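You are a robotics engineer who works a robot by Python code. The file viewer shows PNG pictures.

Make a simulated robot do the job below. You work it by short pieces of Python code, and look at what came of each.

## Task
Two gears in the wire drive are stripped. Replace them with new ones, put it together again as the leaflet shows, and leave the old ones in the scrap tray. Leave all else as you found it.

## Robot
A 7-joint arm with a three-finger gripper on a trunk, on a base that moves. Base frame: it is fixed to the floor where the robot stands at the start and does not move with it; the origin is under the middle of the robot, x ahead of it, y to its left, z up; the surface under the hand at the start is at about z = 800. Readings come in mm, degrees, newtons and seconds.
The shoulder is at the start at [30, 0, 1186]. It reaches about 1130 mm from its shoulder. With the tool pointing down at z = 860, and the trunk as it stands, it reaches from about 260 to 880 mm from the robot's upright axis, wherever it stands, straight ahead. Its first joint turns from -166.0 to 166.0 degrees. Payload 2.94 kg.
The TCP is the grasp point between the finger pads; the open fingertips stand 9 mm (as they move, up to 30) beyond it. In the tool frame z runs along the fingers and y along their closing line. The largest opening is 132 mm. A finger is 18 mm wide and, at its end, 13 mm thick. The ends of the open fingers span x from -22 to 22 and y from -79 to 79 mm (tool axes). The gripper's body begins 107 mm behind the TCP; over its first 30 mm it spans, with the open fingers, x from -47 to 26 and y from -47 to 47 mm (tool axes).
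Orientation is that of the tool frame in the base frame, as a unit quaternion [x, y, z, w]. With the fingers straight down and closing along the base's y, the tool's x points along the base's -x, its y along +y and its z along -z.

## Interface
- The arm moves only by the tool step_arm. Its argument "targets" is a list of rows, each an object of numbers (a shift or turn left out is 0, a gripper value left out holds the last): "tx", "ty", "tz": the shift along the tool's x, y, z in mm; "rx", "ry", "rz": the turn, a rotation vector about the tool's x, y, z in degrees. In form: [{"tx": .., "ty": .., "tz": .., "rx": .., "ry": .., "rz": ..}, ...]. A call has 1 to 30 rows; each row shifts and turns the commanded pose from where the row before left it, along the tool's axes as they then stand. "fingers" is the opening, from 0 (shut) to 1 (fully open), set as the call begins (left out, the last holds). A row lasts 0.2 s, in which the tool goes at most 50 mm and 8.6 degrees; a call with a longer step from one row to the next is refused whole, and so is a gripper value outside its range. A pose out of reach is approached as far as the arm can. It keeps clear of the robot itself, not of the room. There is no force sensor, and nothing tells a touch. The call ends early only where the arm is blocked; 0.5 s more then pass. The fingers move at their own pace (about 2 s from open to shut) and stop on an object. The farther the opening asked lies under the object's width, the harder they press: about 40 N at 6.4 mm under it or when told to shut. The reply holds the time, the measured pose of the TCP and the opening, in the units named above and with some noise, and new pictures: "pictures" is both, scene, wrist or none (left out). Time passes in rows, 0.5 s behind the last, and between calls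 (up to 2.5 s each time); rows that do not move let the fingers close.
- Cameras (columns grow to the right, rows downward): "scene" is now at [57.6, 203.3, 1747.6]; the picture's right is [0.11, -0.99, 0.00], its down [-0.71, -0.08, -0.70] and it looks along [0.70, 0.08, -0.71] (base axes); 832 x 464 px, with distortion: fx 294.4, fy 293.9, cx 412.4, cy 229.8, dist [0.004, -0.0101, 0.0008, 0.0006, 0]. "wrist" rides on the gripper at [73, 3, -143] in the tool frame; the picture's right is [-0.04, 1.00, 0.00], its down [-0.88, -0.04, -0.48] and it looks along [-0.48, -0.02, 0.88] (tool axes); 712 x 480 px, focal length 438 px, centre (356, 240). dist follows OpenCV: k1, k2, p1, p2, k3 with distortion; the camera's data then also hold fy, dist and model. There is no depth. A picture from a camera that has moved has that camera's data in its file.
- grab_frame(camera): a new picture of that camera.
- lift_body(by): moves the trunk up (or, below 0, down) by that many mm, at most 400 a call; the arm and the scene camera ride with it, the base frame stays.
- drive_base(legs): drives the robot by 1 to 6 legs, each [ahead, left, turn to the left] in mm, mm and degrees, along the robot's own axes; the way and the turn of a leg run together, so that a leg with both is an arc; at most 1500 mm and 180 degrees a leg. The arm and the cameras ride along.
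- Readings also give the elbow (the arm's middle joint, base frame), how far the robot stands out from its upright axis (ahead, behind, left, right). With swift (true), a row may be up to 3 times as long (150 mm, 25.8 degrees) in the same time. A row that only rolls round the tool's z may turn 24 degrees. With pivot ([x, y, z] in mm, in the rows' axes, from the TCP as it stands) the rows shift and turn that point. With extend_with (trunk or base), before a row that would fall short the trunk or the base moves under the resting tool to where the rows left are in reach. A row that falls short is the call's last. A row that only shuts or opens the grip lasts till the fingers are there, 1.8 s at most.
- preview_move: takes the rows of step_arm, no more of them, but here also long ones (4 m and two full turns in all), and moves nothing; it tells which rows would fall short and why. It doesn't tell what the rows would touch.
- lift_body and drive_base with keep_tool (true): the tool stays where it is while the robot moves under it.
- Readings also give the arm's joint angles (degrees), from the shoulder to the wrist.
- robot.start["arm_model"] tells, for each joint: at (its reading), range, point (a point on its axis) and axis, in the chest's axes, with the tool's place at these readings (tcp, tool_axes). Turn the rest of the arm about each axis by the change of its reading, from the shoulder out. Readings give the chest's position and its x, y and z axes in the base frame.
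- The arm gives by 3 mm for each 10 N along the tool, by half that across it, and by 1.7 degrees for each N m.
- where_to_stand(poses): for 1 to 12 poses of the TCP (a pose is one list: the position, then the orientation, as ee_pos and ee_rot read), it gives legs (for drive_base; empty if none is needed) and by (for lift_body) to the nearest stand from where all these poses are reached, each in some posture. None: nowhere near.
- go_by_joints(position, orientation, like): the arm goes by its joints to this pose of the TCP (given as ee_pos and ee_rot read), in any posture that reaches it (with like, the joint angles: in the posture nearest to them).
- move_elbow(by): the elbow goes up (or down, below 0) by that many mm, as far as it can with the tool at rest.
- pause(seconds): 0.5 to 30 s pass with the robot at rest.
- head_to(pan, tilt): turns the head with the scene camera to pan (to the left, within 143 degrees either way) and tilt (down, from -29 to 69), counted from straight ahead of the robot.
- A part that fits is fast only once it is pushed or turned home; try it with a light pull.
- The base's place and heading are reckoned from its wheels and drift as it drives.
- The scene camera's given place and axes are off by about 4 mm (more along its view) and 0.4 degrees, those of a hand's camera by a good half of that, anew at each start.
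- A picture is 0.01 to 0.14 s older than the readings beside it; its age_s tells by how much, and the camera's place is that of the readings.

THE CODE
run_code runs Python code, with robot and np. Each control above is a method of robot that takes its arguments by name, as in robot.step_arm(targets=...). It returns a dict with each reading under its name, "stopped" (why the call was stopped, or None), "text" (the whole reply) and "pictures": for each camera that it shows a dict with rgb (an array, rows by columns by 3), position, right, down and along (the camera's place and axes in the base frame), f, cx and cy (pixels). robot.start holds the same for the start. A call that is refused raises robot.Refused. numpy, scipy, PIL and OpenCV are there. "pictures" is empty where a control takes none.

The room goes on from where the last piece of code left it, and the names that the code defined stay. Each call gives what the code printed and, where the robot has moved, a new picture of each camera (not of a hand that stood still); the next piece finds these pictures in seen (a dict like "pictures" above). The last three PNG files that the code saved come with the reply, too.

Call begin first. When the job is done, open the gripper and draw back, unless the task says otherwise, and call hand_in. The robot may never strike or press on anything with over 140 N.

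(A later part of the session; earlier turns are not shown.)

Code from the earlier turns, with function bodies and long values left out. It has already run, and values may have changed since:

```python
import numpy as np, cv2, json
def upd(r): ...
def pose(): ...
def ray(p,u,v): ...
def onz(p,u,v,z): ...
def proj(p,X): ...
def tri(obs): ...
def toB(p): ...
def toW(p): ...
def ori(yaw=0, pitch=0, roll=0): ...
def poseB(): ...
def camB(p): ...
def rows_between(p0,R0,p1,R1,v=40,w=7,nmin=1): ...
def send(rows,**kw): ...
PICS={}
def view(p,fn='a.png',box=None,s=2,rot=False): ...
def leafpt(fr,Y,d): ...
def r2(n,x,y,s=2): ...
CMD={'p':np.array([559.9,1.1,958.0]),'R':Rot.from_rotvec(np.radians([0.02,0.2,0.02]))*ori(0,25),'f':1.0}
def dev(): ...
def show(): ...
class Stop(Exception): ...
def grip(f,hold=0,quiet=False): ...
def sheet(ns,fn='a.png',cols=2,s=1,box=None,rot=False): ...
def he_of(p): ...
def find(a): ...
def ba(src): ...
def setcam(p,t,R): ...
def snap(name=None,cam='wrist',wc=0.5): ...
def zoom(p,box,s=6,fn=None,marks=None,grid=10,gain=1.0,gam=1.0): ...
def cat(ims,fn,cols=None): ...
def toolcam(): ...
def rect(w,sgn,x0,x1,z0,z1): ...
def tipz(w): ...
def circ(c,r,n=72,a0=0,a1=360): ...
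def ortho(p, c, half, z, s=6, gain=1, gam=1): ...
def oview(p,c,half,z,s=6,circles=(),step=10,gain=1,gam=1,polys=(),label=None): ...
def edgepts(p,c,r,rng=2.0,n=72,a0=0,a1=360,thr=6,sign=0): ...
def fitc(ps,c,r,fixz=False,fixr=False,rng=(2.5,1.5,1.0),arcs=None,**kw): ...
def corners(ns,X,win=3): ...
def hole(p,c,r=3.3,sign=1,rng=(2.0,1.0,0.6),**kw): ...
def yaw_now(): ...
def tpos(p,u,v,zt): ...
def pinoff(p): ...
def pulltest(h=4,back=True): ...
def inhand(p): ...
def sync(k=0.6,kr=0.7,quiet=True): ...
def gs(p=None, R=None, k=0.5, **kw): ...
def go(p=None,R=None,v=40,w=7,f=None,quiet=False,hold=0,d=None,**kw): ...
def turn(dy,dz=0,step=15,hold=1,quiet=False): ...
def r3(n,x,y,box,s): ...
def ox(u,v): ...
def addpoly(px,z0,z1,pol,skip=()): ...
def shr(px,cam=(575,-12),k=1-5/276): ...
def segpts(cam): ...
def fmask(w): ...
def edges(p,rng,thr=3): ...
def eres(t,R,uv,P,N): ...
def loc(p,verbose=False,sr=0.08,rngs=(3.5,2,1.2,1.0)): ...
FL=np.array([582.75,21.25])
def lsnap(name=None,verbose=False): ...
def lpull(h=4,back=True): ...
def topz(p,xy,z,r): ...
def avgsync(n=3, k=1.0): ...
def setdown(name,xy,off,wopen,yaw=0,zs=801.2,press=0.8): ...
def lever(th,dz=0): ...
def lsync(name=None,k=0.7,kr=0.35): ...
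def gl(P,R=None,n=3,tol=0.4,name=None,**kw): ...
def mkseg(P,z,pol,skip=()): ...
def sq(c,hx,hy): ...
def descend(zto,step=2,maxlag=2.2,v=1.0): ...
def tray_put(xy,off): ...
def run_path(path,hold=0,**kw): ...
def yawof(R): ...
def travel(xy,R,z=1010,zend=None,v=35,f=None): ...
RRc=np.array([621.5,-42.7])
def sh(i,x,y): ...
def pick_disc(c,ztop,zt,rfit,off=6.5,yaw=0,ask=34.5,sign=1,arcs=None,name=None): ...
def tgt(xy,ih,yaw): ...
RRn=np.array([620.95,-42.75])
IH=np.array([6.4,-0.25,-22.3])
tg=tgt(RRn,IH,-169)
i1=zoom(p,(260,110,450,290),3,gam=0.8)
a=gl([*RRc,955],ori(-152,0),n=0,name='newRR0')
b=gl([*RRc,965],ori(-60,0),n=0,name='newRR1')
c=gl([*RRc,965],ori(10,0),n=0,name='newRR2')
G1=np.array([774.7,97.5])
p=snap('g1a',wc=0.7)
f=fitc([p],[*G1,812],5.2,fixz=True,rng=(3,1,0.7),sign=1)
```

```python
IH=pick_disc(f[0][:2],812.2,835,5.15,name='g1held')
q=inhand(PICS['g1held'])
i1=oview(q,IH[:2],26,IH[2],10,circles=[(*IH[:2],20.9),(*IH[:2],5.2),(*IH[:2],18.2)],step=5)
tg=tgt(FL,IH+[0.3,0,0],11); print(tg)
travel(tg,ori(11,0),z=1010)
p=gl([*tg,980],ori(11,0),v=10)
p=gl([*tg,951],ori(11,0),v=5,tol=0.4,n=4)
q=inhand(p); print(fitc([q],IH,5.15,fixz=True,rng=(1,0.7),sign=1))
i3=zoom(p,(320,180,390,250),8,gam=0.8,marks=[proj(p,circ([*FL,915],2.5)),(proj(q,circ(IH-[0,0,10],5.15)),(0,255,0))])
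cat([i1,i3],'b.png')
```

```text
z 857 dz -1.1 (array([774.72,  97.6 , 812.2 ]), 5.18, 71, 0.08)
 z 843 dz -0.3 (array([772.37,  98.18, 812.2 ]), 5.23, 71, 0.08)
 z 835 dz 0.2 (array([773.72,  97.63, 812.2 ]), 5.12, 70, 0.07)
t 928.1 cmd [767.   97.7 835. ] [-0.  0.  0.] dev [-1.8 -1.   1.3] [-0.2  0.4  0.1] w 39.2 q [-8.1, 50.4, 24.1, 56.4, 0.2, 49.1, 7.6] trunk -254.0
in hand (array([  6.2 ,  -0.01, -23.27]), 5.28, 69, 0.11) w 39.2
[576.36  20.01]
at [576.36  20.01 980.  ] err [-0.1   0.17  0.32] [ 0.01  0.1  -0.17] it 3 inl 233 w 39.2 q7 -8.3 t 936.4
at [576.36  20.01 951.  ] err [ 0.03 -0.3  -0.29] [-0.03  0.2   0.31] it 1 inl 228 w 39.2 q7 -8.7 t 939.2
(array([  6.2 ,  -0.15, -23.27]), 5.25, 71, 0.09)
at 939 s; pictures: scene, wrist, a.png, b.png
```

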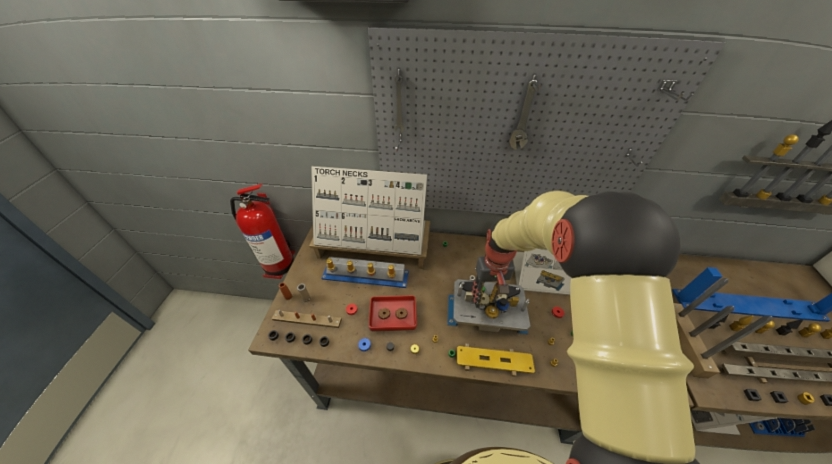

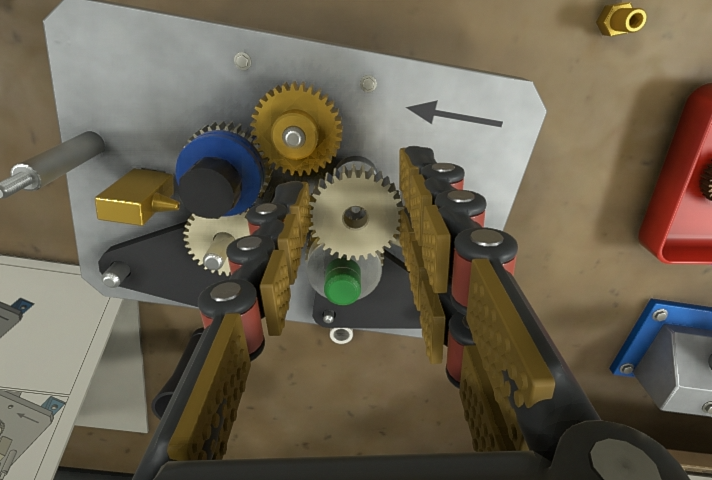

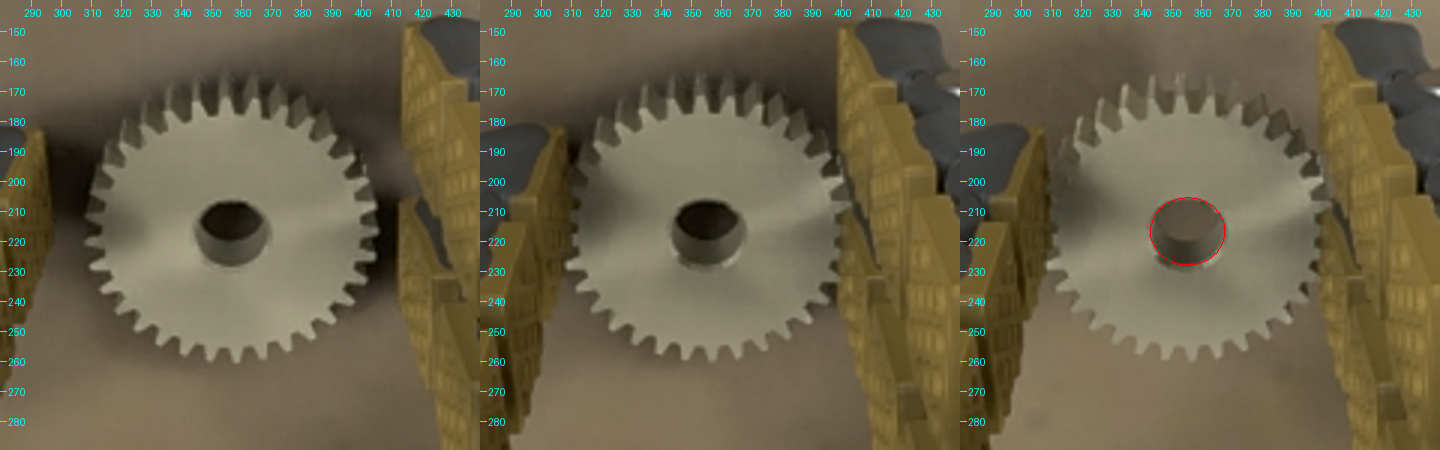

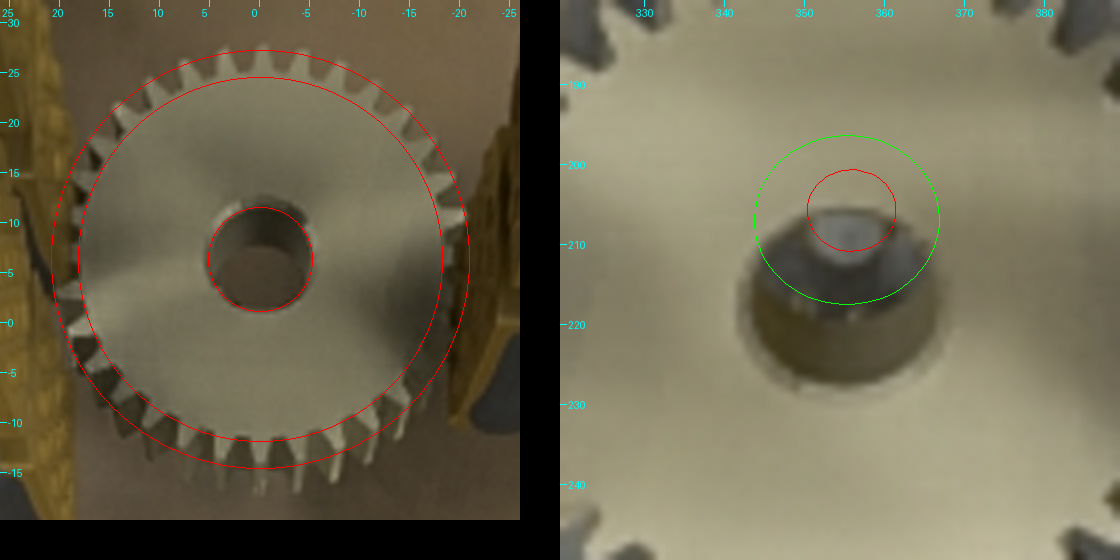

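```python
go([*tg,945],v=2,hold=1,quiet=True)
p=descend(925.8,step=2.4,maxlag=2.8)
zoom(p,(240,90,470,300),4,'a.png',gam=0.8)
```

```text
z cmd 942.6 true 943.60 lag [-0.08 -0.63  1.02] rd 0.8
 z cmd 940.2 true 941.42 lag [-0.67  0.01  1.24] rd 0.0
 z cmd 937.8 true 938.90 lag [-0.34  0.08  1.12] rd 1.0
 z cmd 935.4 true 936.09 lag [-0.34 -0.23  0.71] rd -0.5
 z cmd 933.0 true 934.02 lag [-0.36 -0.36  1.04] rd -0.3
 z cmd 930.6 true 931.46 lag [-0.33 -0.29  0.88] rd 0.6
 z cmd 928.2 true 928.38 lag [-0.3   0.01  0.2 ] rd -0.2
 z cmd 925.8 true 926.78 lag [-0.24 -0.34  1.  ] rd 0.7
at 947 s; pictures: scene, wrist, a.png
```

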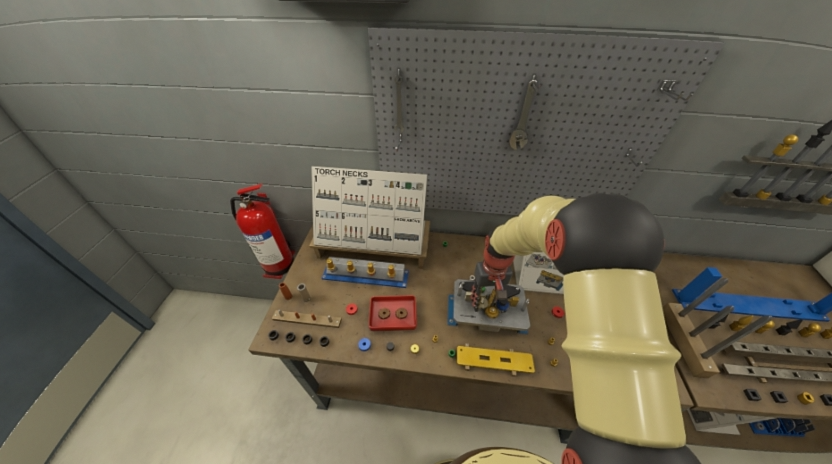

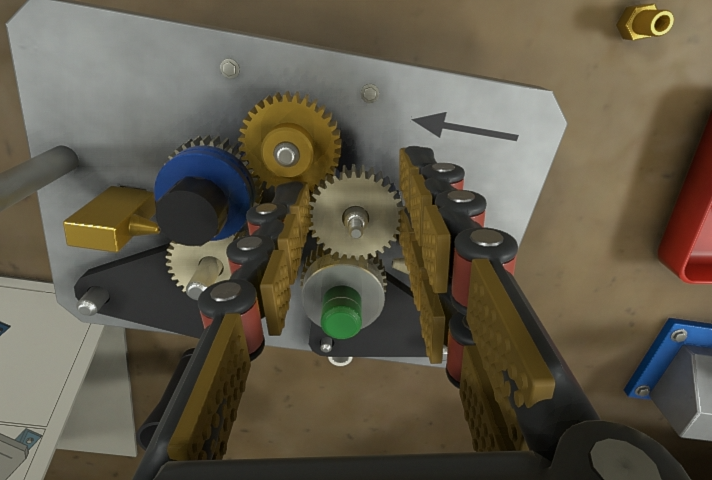

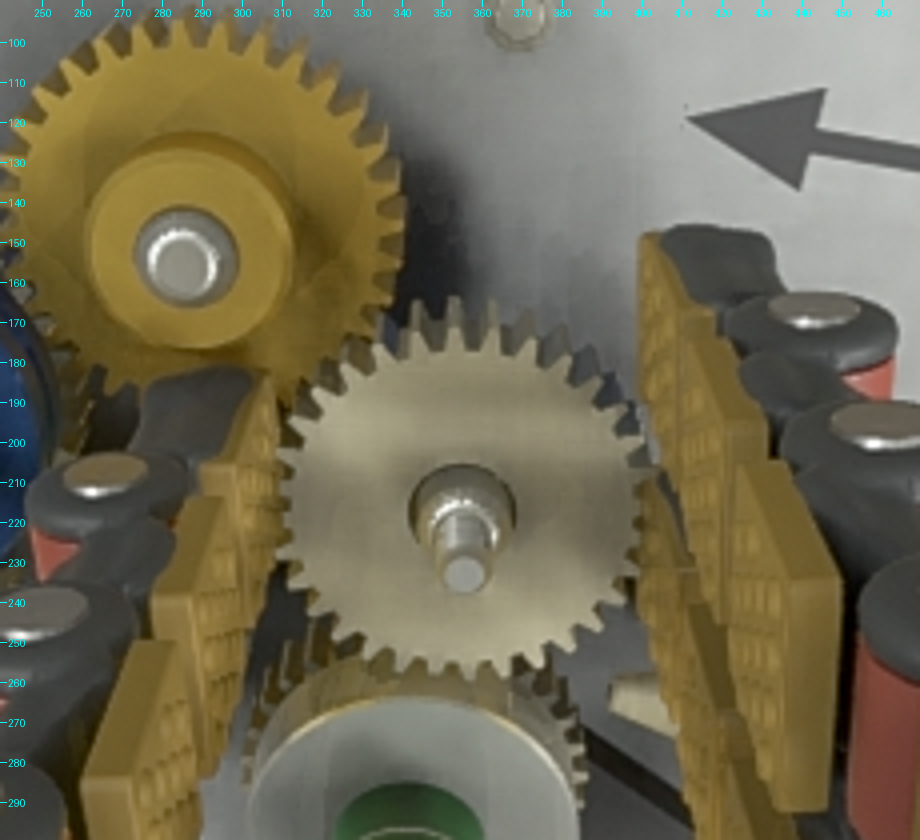

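```python
p=descend(924.6,step=1.2,maxlag=2.8)
grip(45,hold=1,quiet=True)
go(d=[0,0,28],v=4,hold=1,quiet=True)
a=gl([*FL,955],ori(28,0),n=0,name='newFL0')
b=gl([*FL,965],ori(120,0),n=0,name='newFL1')
go(R=ori(20,0),quiet=True)
c=gl([*FL,965],ori(-80,0),n=0,name='newFL2')
cat([oview(x,FL,28,895.7,8,circles=[(*FL,20.9),(*FL,5.8)],step=5,gam=0.8) for x in (PICS['oldFL0'],a,b,c)],'a.png',2)
```

```text
z cmd 924.6 true 924.83 lag [-0.22 -0.28  0.25] rd -0.3
at [582.75  21.25 955.  ] err [-0.03 -0.23 -0.01] [ 0.21 -0.17  0.03] it 0 inl 211 w 45.2 q7 -25.8 t 952.3
at [582.75  21.25 965.  ] err [-0.37  0.27 -0.22] [-0.02  0.16  0.17] it 0 inl 209 w 45.2 q7 -117.5 t 955.8
at [582.75  21.25 965.  ] err [ 0.22  0.06 -0.15] [-0.09  0.07  0.01] it 0 inl 188 w 45.2 q7 82.5 t 962.9
at 963 s; pictures: scene, wrist, a.png
```

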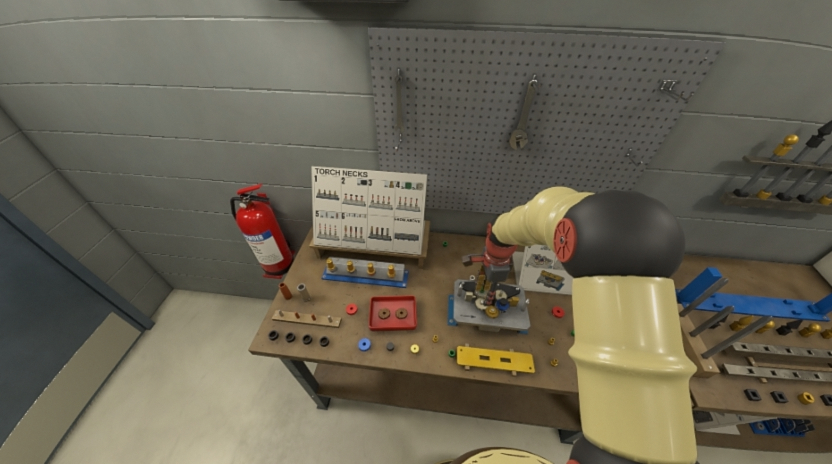

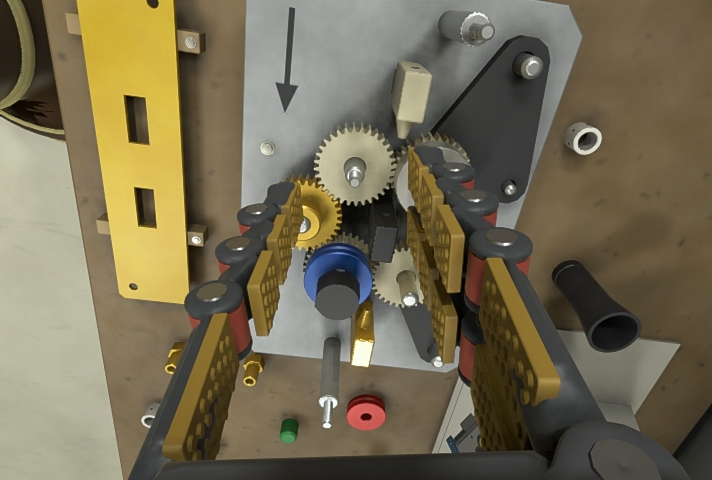

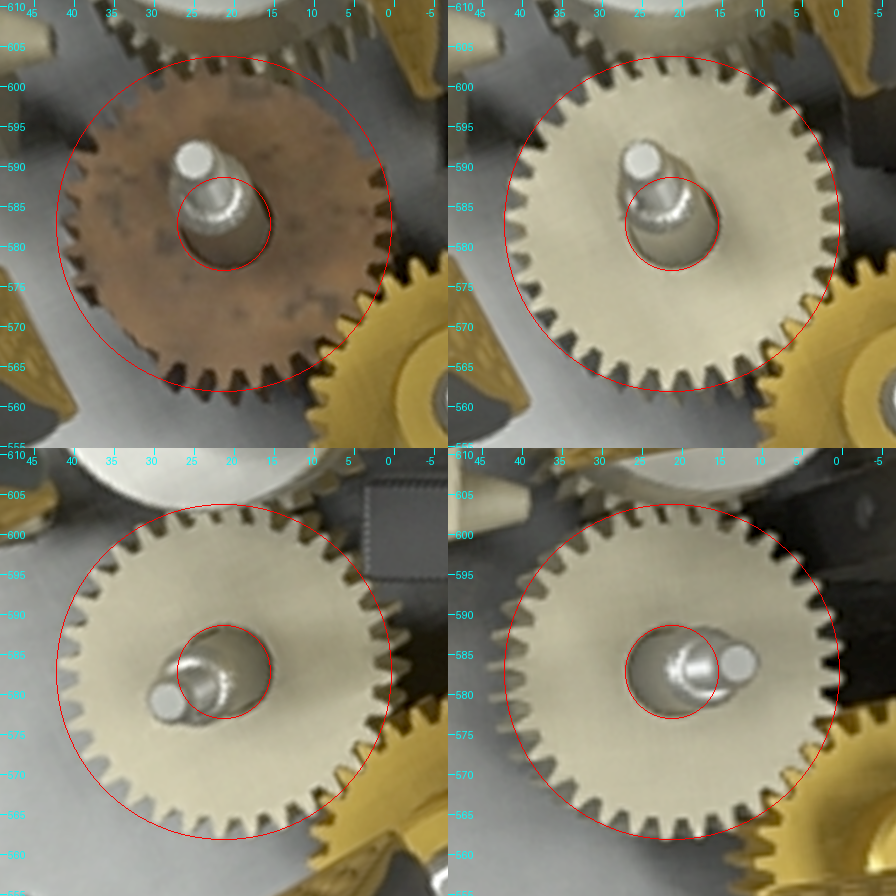

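```python
c=fitc([PICS['pk_grey']],[450,-440,812.5],19.15,fixz=True,rng=(3,1.5,0.8)); print(c)
travel(c[0][:2]-[6.5,0],ori(0,0),f=50,zend=885); print(avgsync(3))
IH=pick_disc(c[0][:2],812.5,834.5,19.15,ask=33.5,sign=0,name='greyheld')
tg=tgt(RRn+[0.3,0.2],IH,-169); print(tg)
travel(tg,ori(-169,0),z=1010)
p=gl([*tg,980],ori(-169,0),v=10)
p=gl([*tg,951.5],ori(-169,0),v=5,tol=0.4,n=4)
q=inhand(p); print(fitc([q],IH,19.15,fixz=True,rng=(1,0.7)))
zoom(p,(320,180,390,250),8,'b.png',gam=0.8,marks=[proj(p,circ([*RRn,915],3.5)),(proj(q,circ(IH-[0,0,11],5.15)),(0,255,0))])
```

```text
(array([ 451.49, -439.18,  812.5 ]), 19.22, 72, 0.07)
[ 0.75  0.44 -0.28]
 z 856.5 dz 0.1 (array([ 451.77, -439.65,  812.5 ]), 19.32, 69, 0.08)
 z 842.5 dz -0.7 (array([ 451.44, -440.85,  812.5 ]), 19.27, 72, 0.11)
 z 834.5 dz -1.1 (array([ 451.34, -439.88,  812.5 ]), 19.32, 72, 0.07)
t 978.7 cmd [ 444.8 -440.   834.5] [-0. -0. -0.] dev [ 0.4 -0.9 -0.8] [0.3 0.  0.1] w 38.8 q [46.1, 30.8, 36.3, 79.7, 0.2, 33.2, -46.6] trunk -254.0
in hand (array([  6.6 ,  -0.45, -21.61]), 19.23, 64, 0.14) w 38.8
[627.81 -41.73]
at [627.81 -41.73 980.  ] err [-0.76  0.16  0.27] [-0.03  0.16 -0.09] it 3 inl 251 w 38.8 q7 165.7 t 991.7
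at [627.81 -41.73 951.5 ] err [-0.95  0.05  0.48] [-0.07  0.08 -0.08] it 4 inl 243 w 38.8 q7 165.7 t 996.7
(array([  6.68,  -0.16, -21.61]), 19.22, 71, 0.13)
at 997 s; pictures: scene, wrist, a.png, b.png
```

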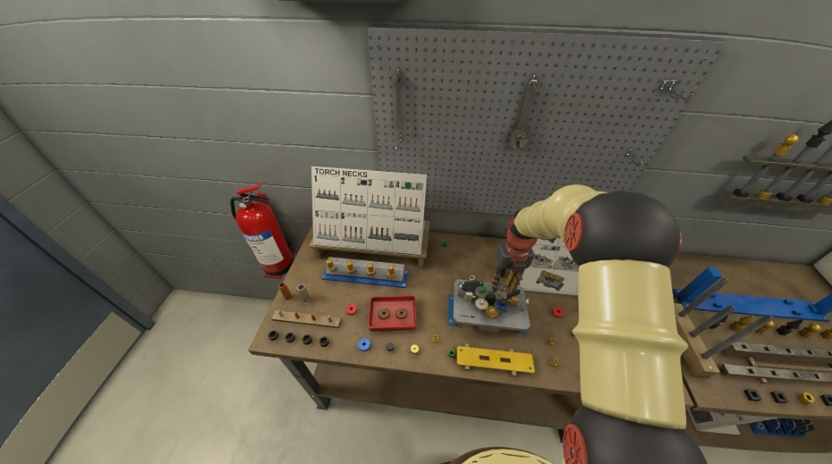

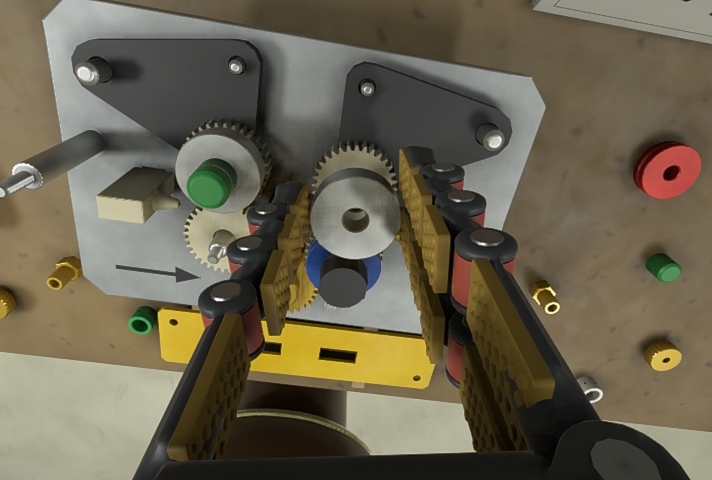

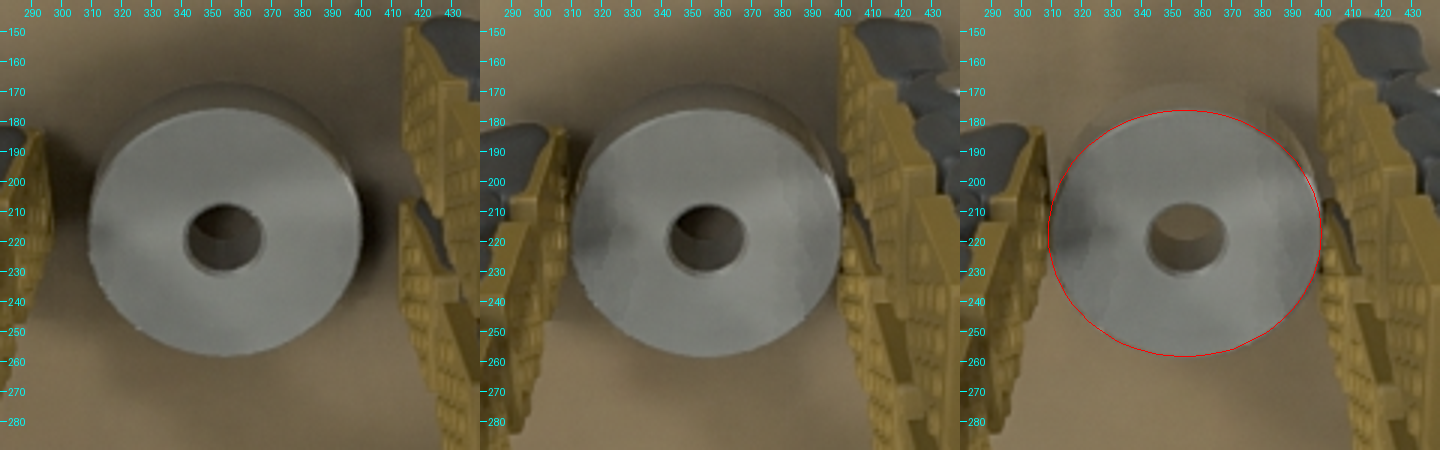

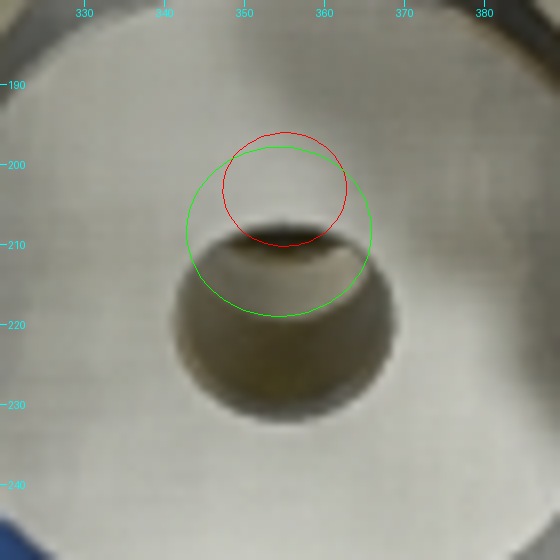

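```python
go([*(tg+[0.3,0.1]),949],v=1,hold=1,quiet=True)
p=descend(940,step=2.3,maxlag=3)
if p['T'][0][2]<942: p=descend(924,step=3,maxlag=2.4)
i1=zoom(p,(260,110,450,290),3,gam=0.8)
print(p['T'][0][2]+IH[2])
if p['T'][0][2]<930.5:
    go([*CMD['p'][:2],p['T'][0][2]-1],v=1,hold=1,quiet=True)
    grip(45,hold=1,quiet=True); go(d=[0,0,28],v=4,hold=1,quiet=True)
    a=gl([*RRc,975],ori(-152,0),n=0,name='greyBack')
    cat([i1]+[oview(x,RRc,28,906.9,9,circles=[(*RRc,19.2)],step=5,gam=0.8) for x in (PICS['grey0'],a)],'a.png')
```

```text
z cmd 946.7 true 946.62 lag [-0.42  0.13 -0.03] rd -0.4
 z cmd 944.4 true 944.02 lag [-0.11  0.48 -0.34] rd -0.4
 z cmd 942.1 true 942.18 lag [-0.02  0.24  0.12] rd -0.7
 z cmd 940.0 true 939.86 lag [ 0.08  0.23 -0.1 ] rd -1.1
 z cmd 937.0 true 937.16 lag [0.16 0.42 0.21] rd -0.7
 z cmd 934.0 true 934.98 lag [-0.31  0.58  1.02] rd 0.4
 z cmd 931.0 true 931.85 lag [0.09 0.07 0.9 ] rd 0.3
 z cmd 928.0 true 928.47 lag [0.2  0.33 0.52] rd -0.2
 z cmd 925.0 true 928.38 lag [0.09 0.5  3.43] rd 2.7
906.7720684849944
at [621.5 -42.7 975. ] err [ 0.41  0.17 -1.36] [-0.31 -0.09  0.19] it 0 inl 220 w 45.5 q7 148.5 t 1011.3
at 1011 s; pictures: scene, wrist, a.png
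```

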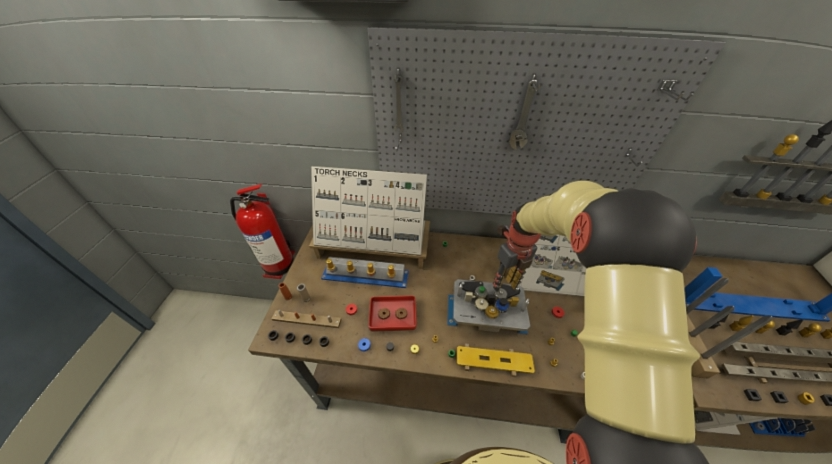

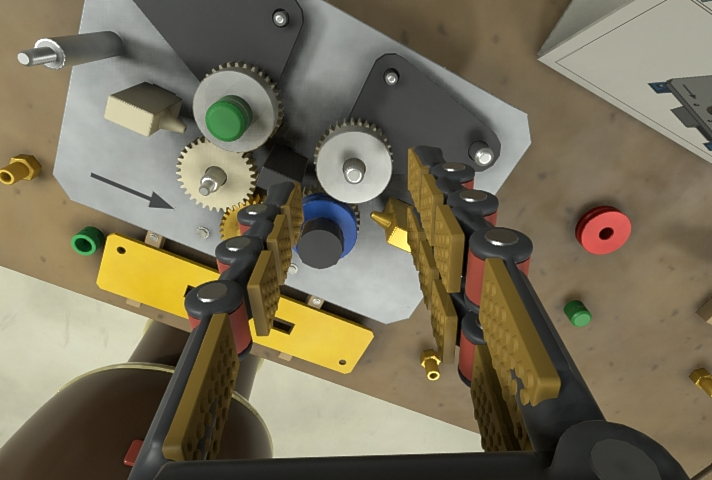

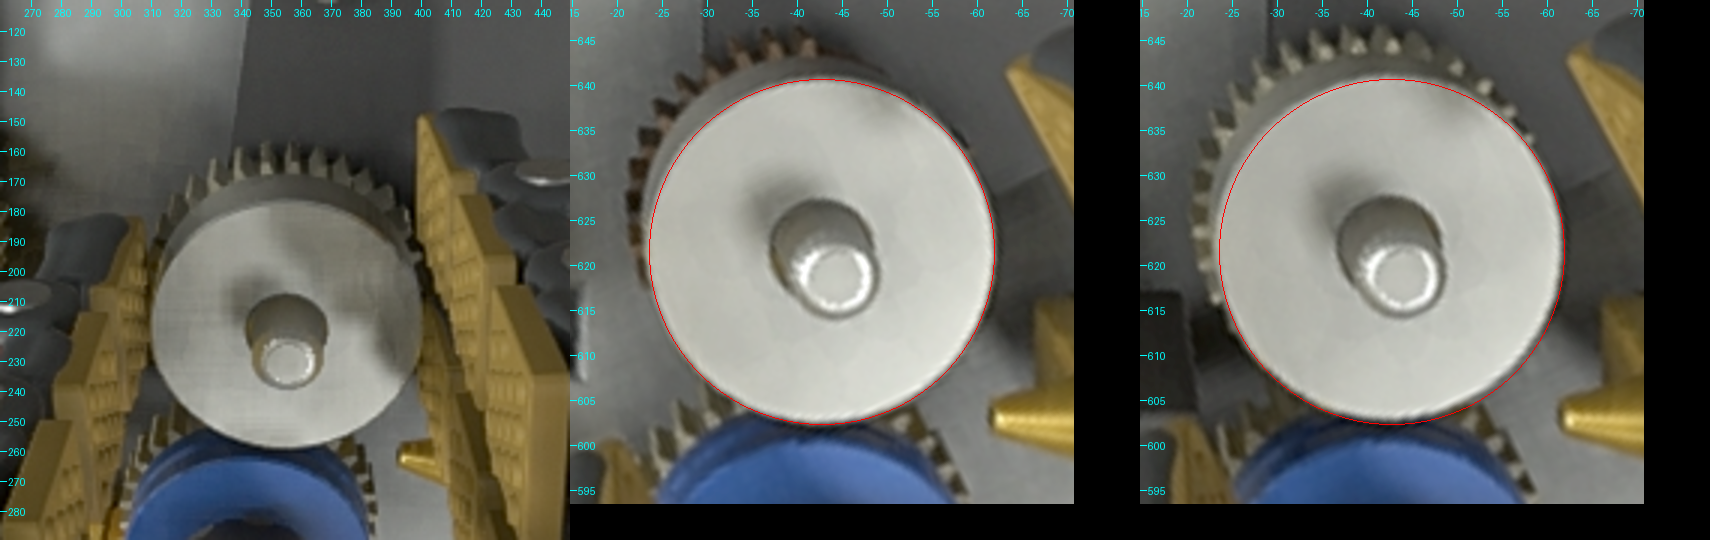

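```python
c=fitc([PICS['pk_blue']],[445,390,812.5],19.2,fixz=True,rng=(3,1.5,0.8)); print(c)
travel(c[0][:2]-[6.5,0],ori(0,0),f=50,zend=885); print(avgsync(3))
IH=pick_disc(c[0][:2],812.5,834,19.2,ask=33.5,sign=0,name='blueheld2')
tg=tgt(FL,IH,11); print(tg)
travel(tg,ori(11,0),z=1010)
p=gl([*tg,980],ori(11,0),v=10)
p=gl([*tg,950.5],ori(11,0),v=5,tol=0.45,n=4)
q=inhand(p); print(fitc([q],IH,19.2,fixz=True,rng=(1,0.7)))
zoom(p,(320,180,390,250),8,'b.png',gam=0.8,marks=[proj(p,circ([*FL,915],2.5)),(proj(q,circ(IH-[0,0,11],5.15)),(0,255,0))])
```

```text
(array([444.27, 390.58, 812.5 ]), 18.84, 72, 0.05)
[-1.36 -0.73 -1.82]
 z 856 dz 0.7 (array([443.9 , 390.67, 812.5 ]), 18.74, 72, 0.04)
 z 842 dz 0.6 (array([443.23, 391.17, 812.5 ]), 18.72, 72, 0.06)
 z 834 dz 1.6 (array([443.38, 389.99, 812.5 ]), 18.69, 72, 0.04)
t 1027.4 cmd [436.9 390.1 834. ] [-0.  0. -0.] dev [1.6 1.8 2.1] [ 0.3  0.3 -0. ] w 39.0 q [-44.2, 26.4, 38.6, 84.9, 0.7, 29.9, 43.3] trunk -254.0
in hand (array([  6.68,  -0.19, -22.37]), 18.8, 72, 0.05) w 39.0
[576.16  20.16]
at [576.16  20.16 980.  ] err [ 0.24 -0.24  0.33] [-0.29 -0.21 -0.02] it 3 inl 229 w 39.0 q7 -8.0 t 1037.3
at [576.16  20.16 950.5 ] err [ 0.39 -0.41 -0.71] [-0.47  0.03 -0.01] it 4 inl 222 w 39.0 q7 -7.8 t 1042.0
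(array([  6.57,  -0.17, -22.37]), 19.22, 68, 0.11)
at 1042 s; pictures: scene, wrist, a.png, b.png
```

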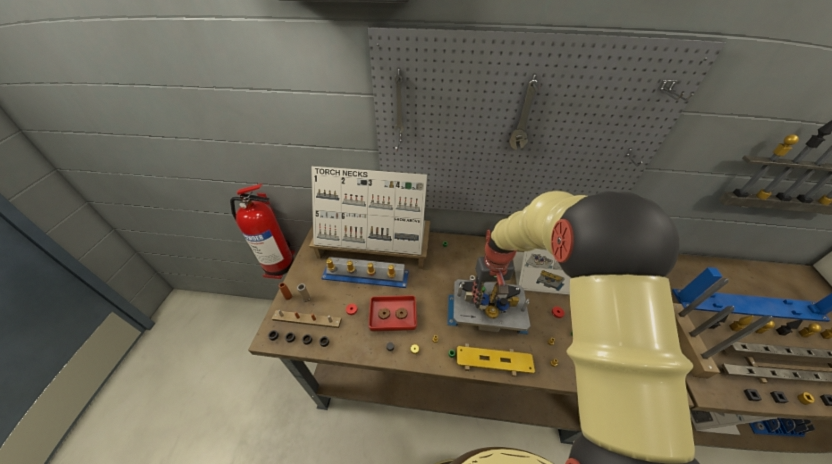

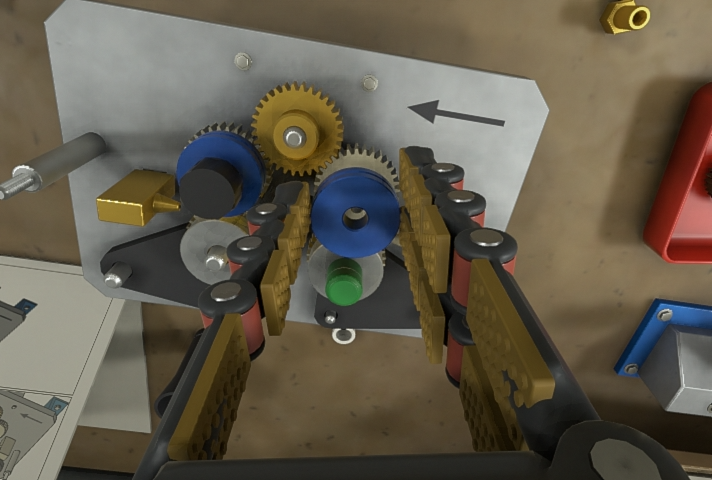

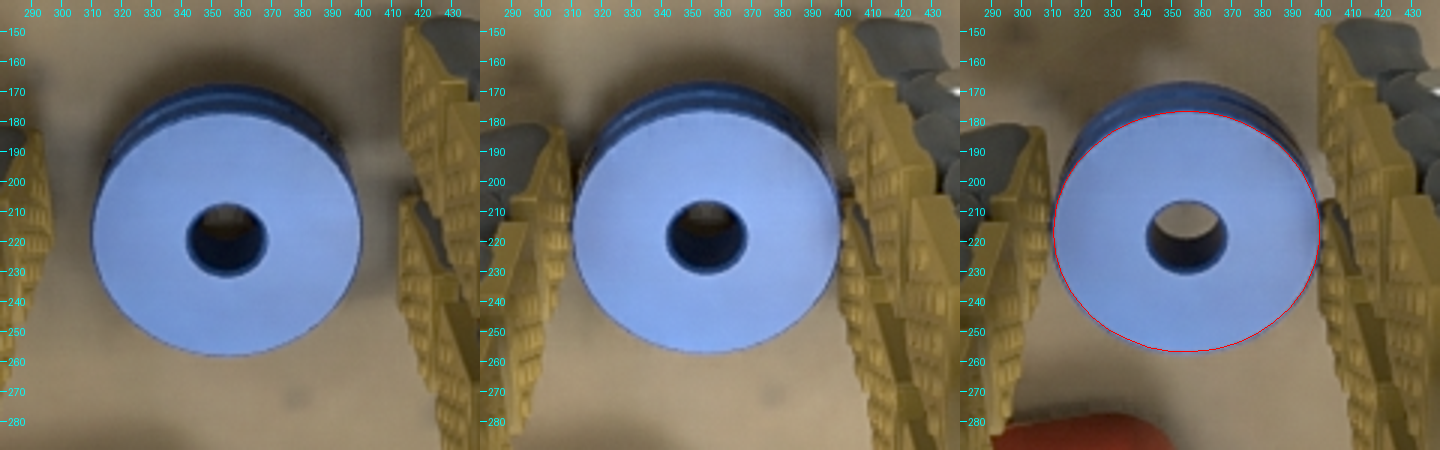

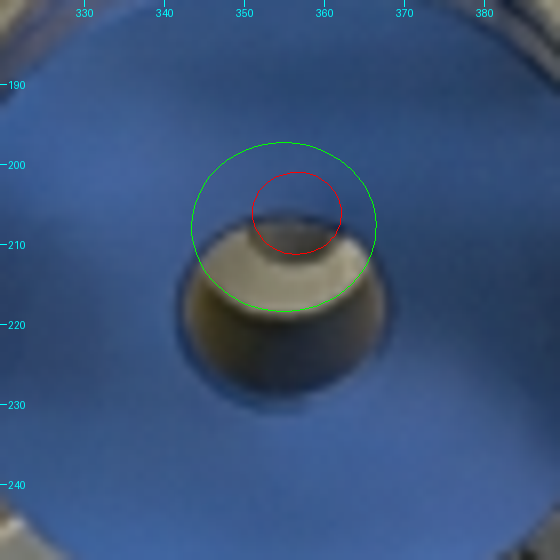

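```python
go([*(tg+[-0.1,0.2]),945],v=2,hold=1,quiet=True)
p=descend(925,step=2.5,maxlag=2.4)
i1=zoom(p,(260,110,450,290),3,gam=0.8)
print(p['T'][0][2]+IH[2])
if p['T'][0][2]<931:
    go([*CMD['p'][:2],p['T'][0][2]-1],v=1,hold=1,quiet=True)
    grip(45,hold=1,quiet=True); go(d=[0,0,28],v=4,hold=1,quiet=True)
    a=gl([*FL,975],ori(28,0),n=0,name='blueBack')
    cat([i1]+[oview(x,FL,28,906.9,9,circles=[(*FL,19.2)],step=5,gam=0.8) for x in (PICS['fl0'],a)],'a.png')
```

```text
z cmd 942.5 true 942.29 lag [ 1.03  0.31 -0.24] rd -1.4
 z cmd 940.0 true 940.38 lag [ 0.21 -0.17  0.34] rd -0.5
 z cmd 937.5 true 938.39 lag [-0.09 -0.07  0.85] rd -0.0
 z cmd 935.0 true 935.32 lag [ 0.32 -0.38  0.28] rd 0.3
 z cmd 932.5 true 933.66 lag [ 0.32 -0.58  1.13] rd -0.2
 z cmd 930.0 true 931.17 lag [ 0.32 -0.67  1.13] rd 0.3
 z cmd 927.5 true 930.10 lag [ 0.32 -0.61  2.57] rd 1.7
907.7282176804462
at [582.75  21.25 975.  ] err [ 0.06 -0.28  0.03] [-0.27  0.3   0.28] it 0 inl 214 w 45.0 q7 -25.2 t 1054.2
at 1054 s; pictures: scene, wrist, a.png
```

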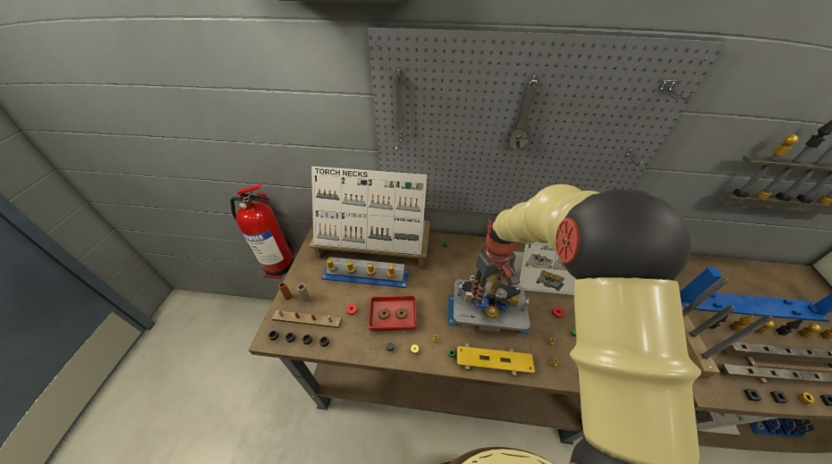

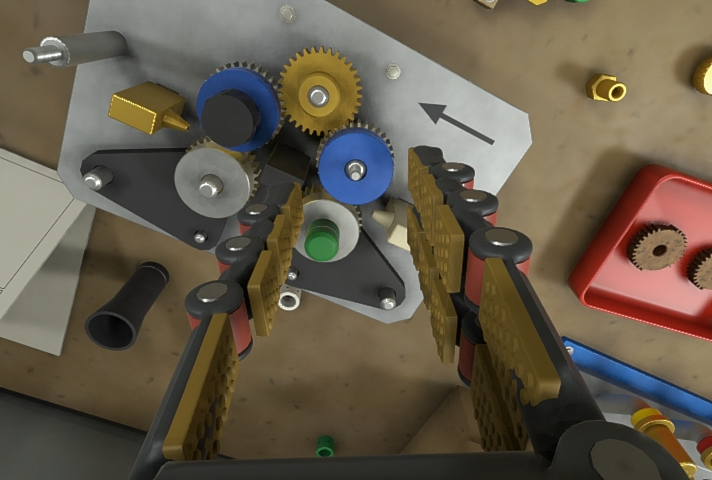

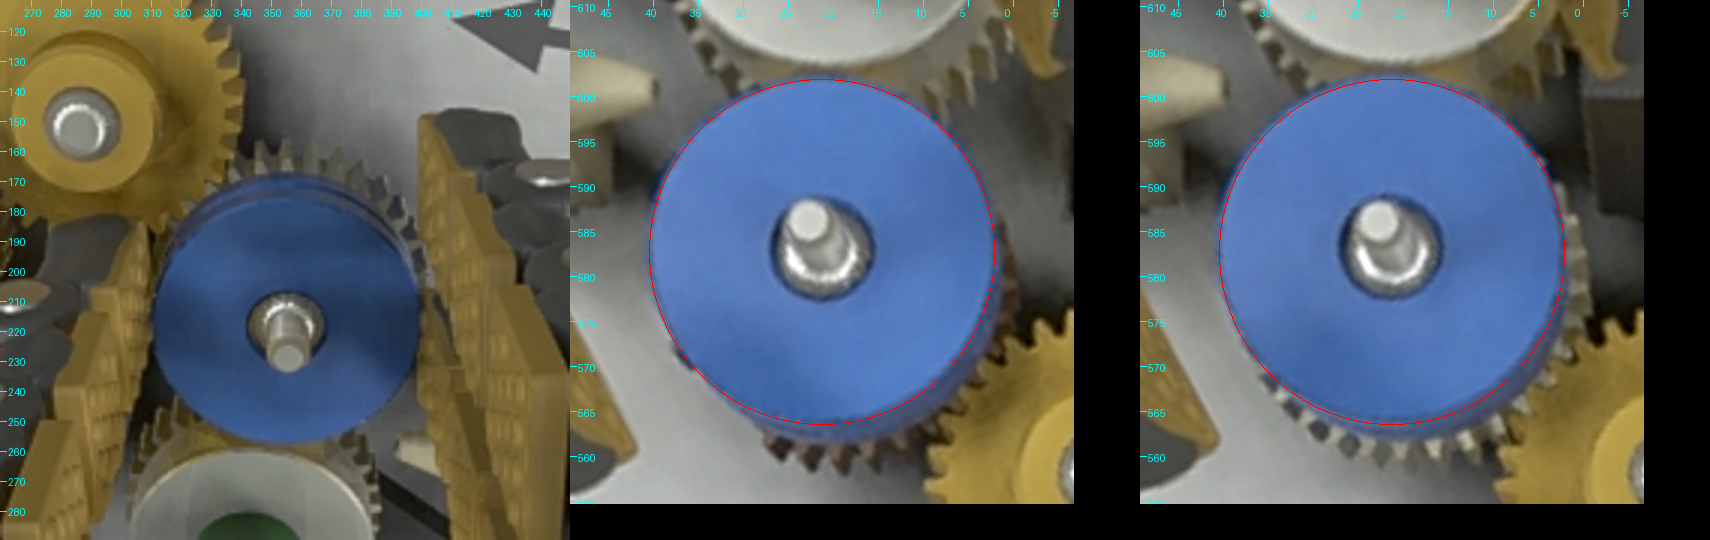

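```python
g=PICS['greyBack']; uv=proj(g,[618.6,-44.0,906.9])[0]; print(onz(g,*uv,915)); 
g=PICS['grey0']; uv=proj(g,[618.5,-44.35,906.9])[0]; print(onz(g,*uv,915))
c=fitc([PICS['pk_gcap']],[555,-295,817.5],8.7,fixz=True,rng=(3,1.5,0.8),arcs=[(-100,100)]); print(c)
travel(c[0][:2],ori(0,0),f=28,zend=885); print(avgsync(3))
IH=pick_disc(c[0][:2],817.7,836,8.7,off=0,ask=11,sign=0,arcs=[(-110,110)],name='gcapheld2')
zoom(PICS['gcapheld2'],(320,160,390,250),8,'b.png',gam=0.8)
```

```text
[621.26 -42.69 915.  ]
[621.11 -43.12 915.  ]
(array([ 555.69, -295.55,  817.5 ]), 8.77, 40, 0.07)
[-1.4  -0.51 -0.15]
 z 858 dz 0.9 (array([ 553.89, -296.26,  817.7 ]), 8.84, 44, 0.05)
 z 844 dz 1.4 (array([ 555.61, -295.87,  817.7 ]), 7.71, 36, 0.09)
 z 836 dz 1.0 (array([ 554.36, -295.76,  817.7 ]), 8.72, 38, 0.1)
t 1068.6 cmd [ 554.5 -295.8  836. ] [-0. -0.  0.] dev [1.4 1.4 0.6] [-0.  -0.   0.1] w 16.8 q [28.6, 30.3, 36.2, 80.1, 0.1, 33.2, -29.0] trunk -254.0
in hand (array([  0.03,   0.2 , -18.78]), 8.51, 40, 0.09) w 16.8
at 1070 s; pictures: scene, wrist, a.png, b.png
```

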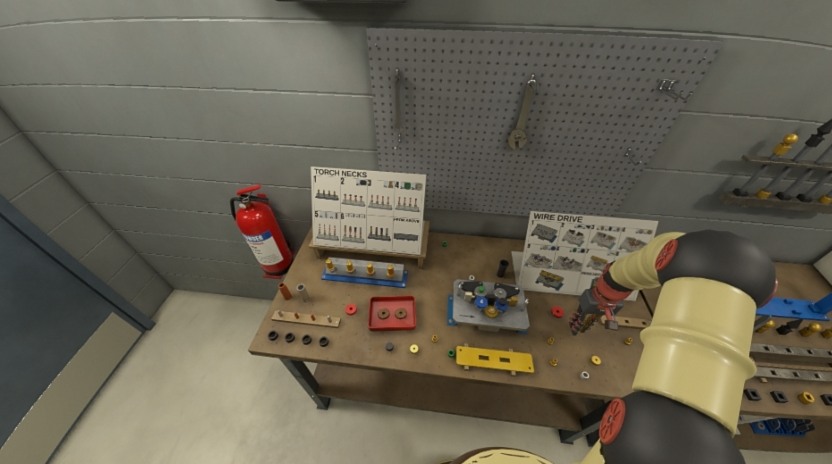

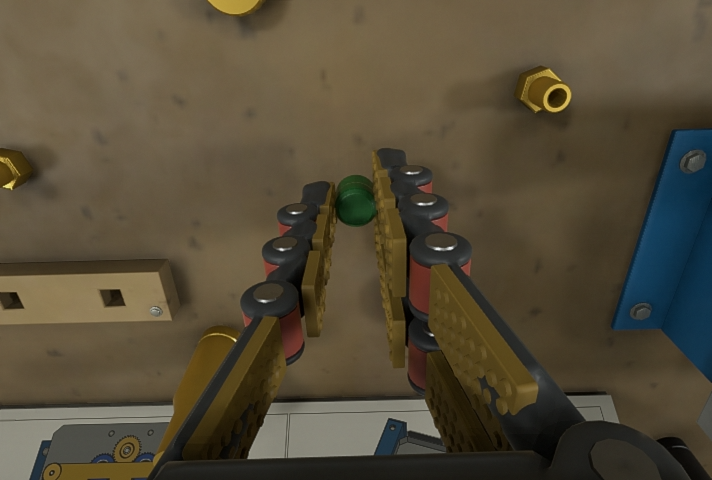

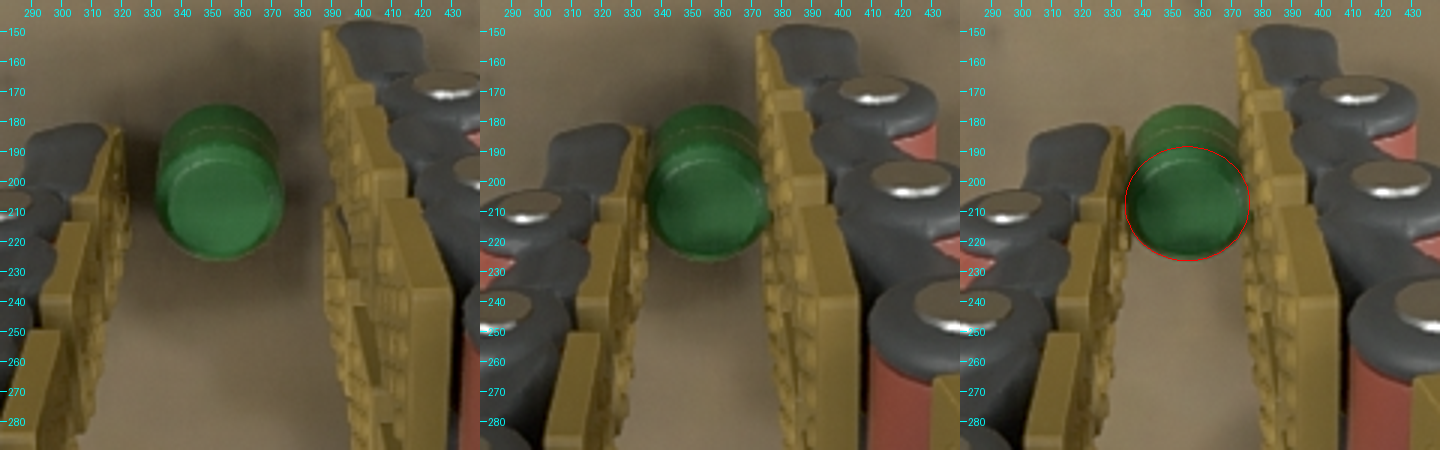

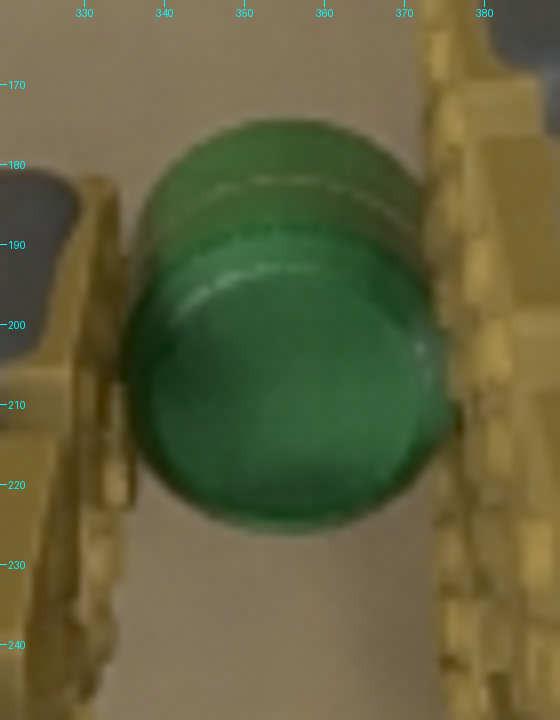

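```python
RRs=np.array([621.3,-42.7]); tg=tgt(RRs,[0.1,0.2],-91); print(tg)
travel(tg,ori(-91,0),z=1010)
p=gl([*tg,990],ori(-91,0),v=10); i1=zoom(p,(300,120,410,240),5,gam=0.8,marks=[proj(p,circ([*RRs,915],3.5))])
p=gl([*tg,954],ori(-91,0),v=5,tol=0.35,n=5)
p=descend(938,step=2,maxlag=3.5)
cat([i1,zoom(p,(300,120,410,240),5,gam=0.8)],'a.png')
```

```text
[621.1 -42.6]
at [621.1 -42.6 990. ] err [ 0.34 -0.83  0.12] [ 0.1   0.15 -0.25] it 3 inl 133 w 16.8 q7 87.3 t 1079.4
at [621.1 -42.6 954. ] err [ 0.23 -0.28 -0.02] [-0.33  0.23  0.16] it 1 inl 122 w 16.8 q7 87.5 t 1082.5
 z cmd 952.0 true 952.19 lag [0.1  0.01 0.16] rd -0.5
 z cmd 950.0 true 950.60 lag [0.25 0.49 0.57] rd -0.1
 z cmd 948.0 true 948.40 lag [ 0.04 -0.13  0.37] rd -0.2
 z cmd 946.0 true 946.97 lag [ 0.08 -0.19  0.94] rd 0.3
 z cmd 944.0 true 945.37 lag [ 0.22 -0.16  1.34] rd 0.8
 z cmd 942.0 true 944.04 lag [0.03 0.07 2.02] rd 2.1
 z cmd 940.0 true 944.04 lag [0.06 0.14 4.01] rd 4.1
at 1088 s; pictures: scene, wrist, a.png
```

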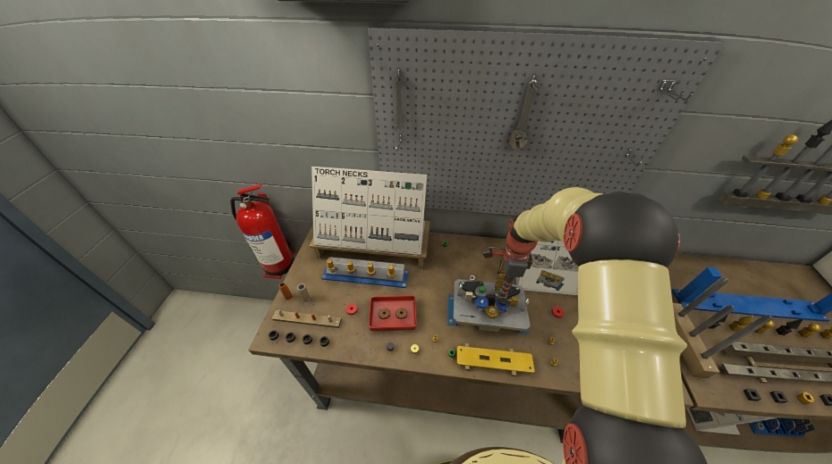

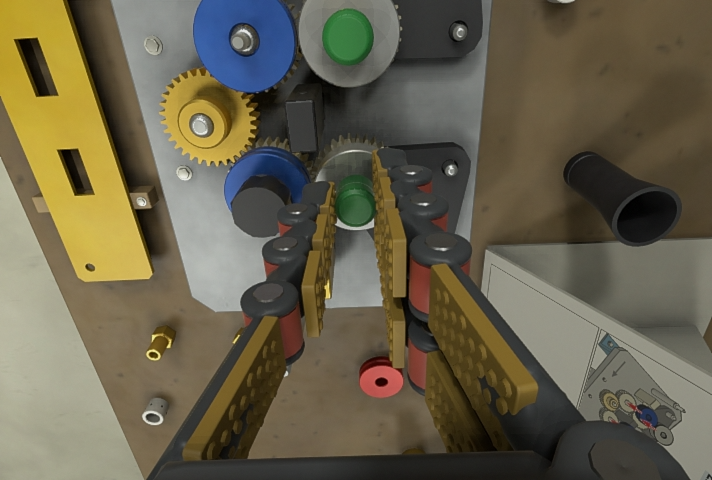

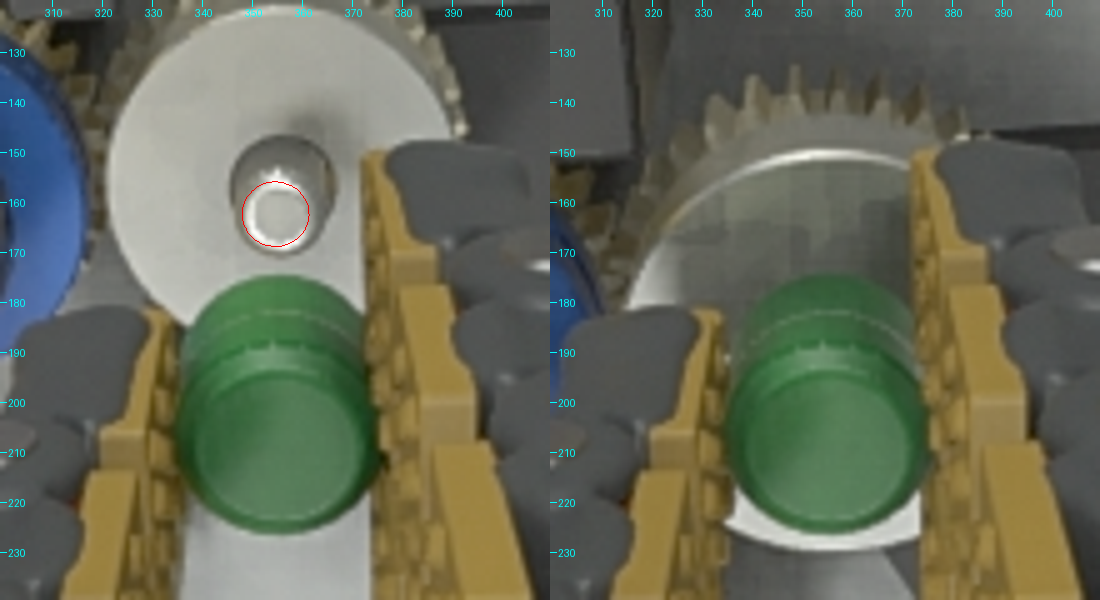

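```python
p=descend(937,step=1.5,maxlag=9); a=p
go([*tg,944],v=2,hold=1,quiet=True); b=lsnap()
go([*tg,947.5],v=1,hold=2,quiet=True); c=lsnap(); print(a['T'][0],b['T'][0],c['T'][0])
go([*tg,941.5],v=1,hold=2,quiet=True); d=lsnap(); print(d['T'][0])
cat([zoom(x,(300,120,480,240),4,gam=0.7) for x in (a,b,c,d)],'a.png',2)
```

```text
z cmd 938.5 true 944.03 lag [0.1  0.11 5.5 ] rd 5.6
 z cmd 937.0 true 944.00 lag [0.05 0.09 6.98] rd 7.1
[621.16 -42.48 944.  ] [620.92 -42.14 944.12] [620.38 -41.77 946.98]
[621.13 -42.72 943.97]
at 1093 s; pictures: scene, wrist, a.png
```

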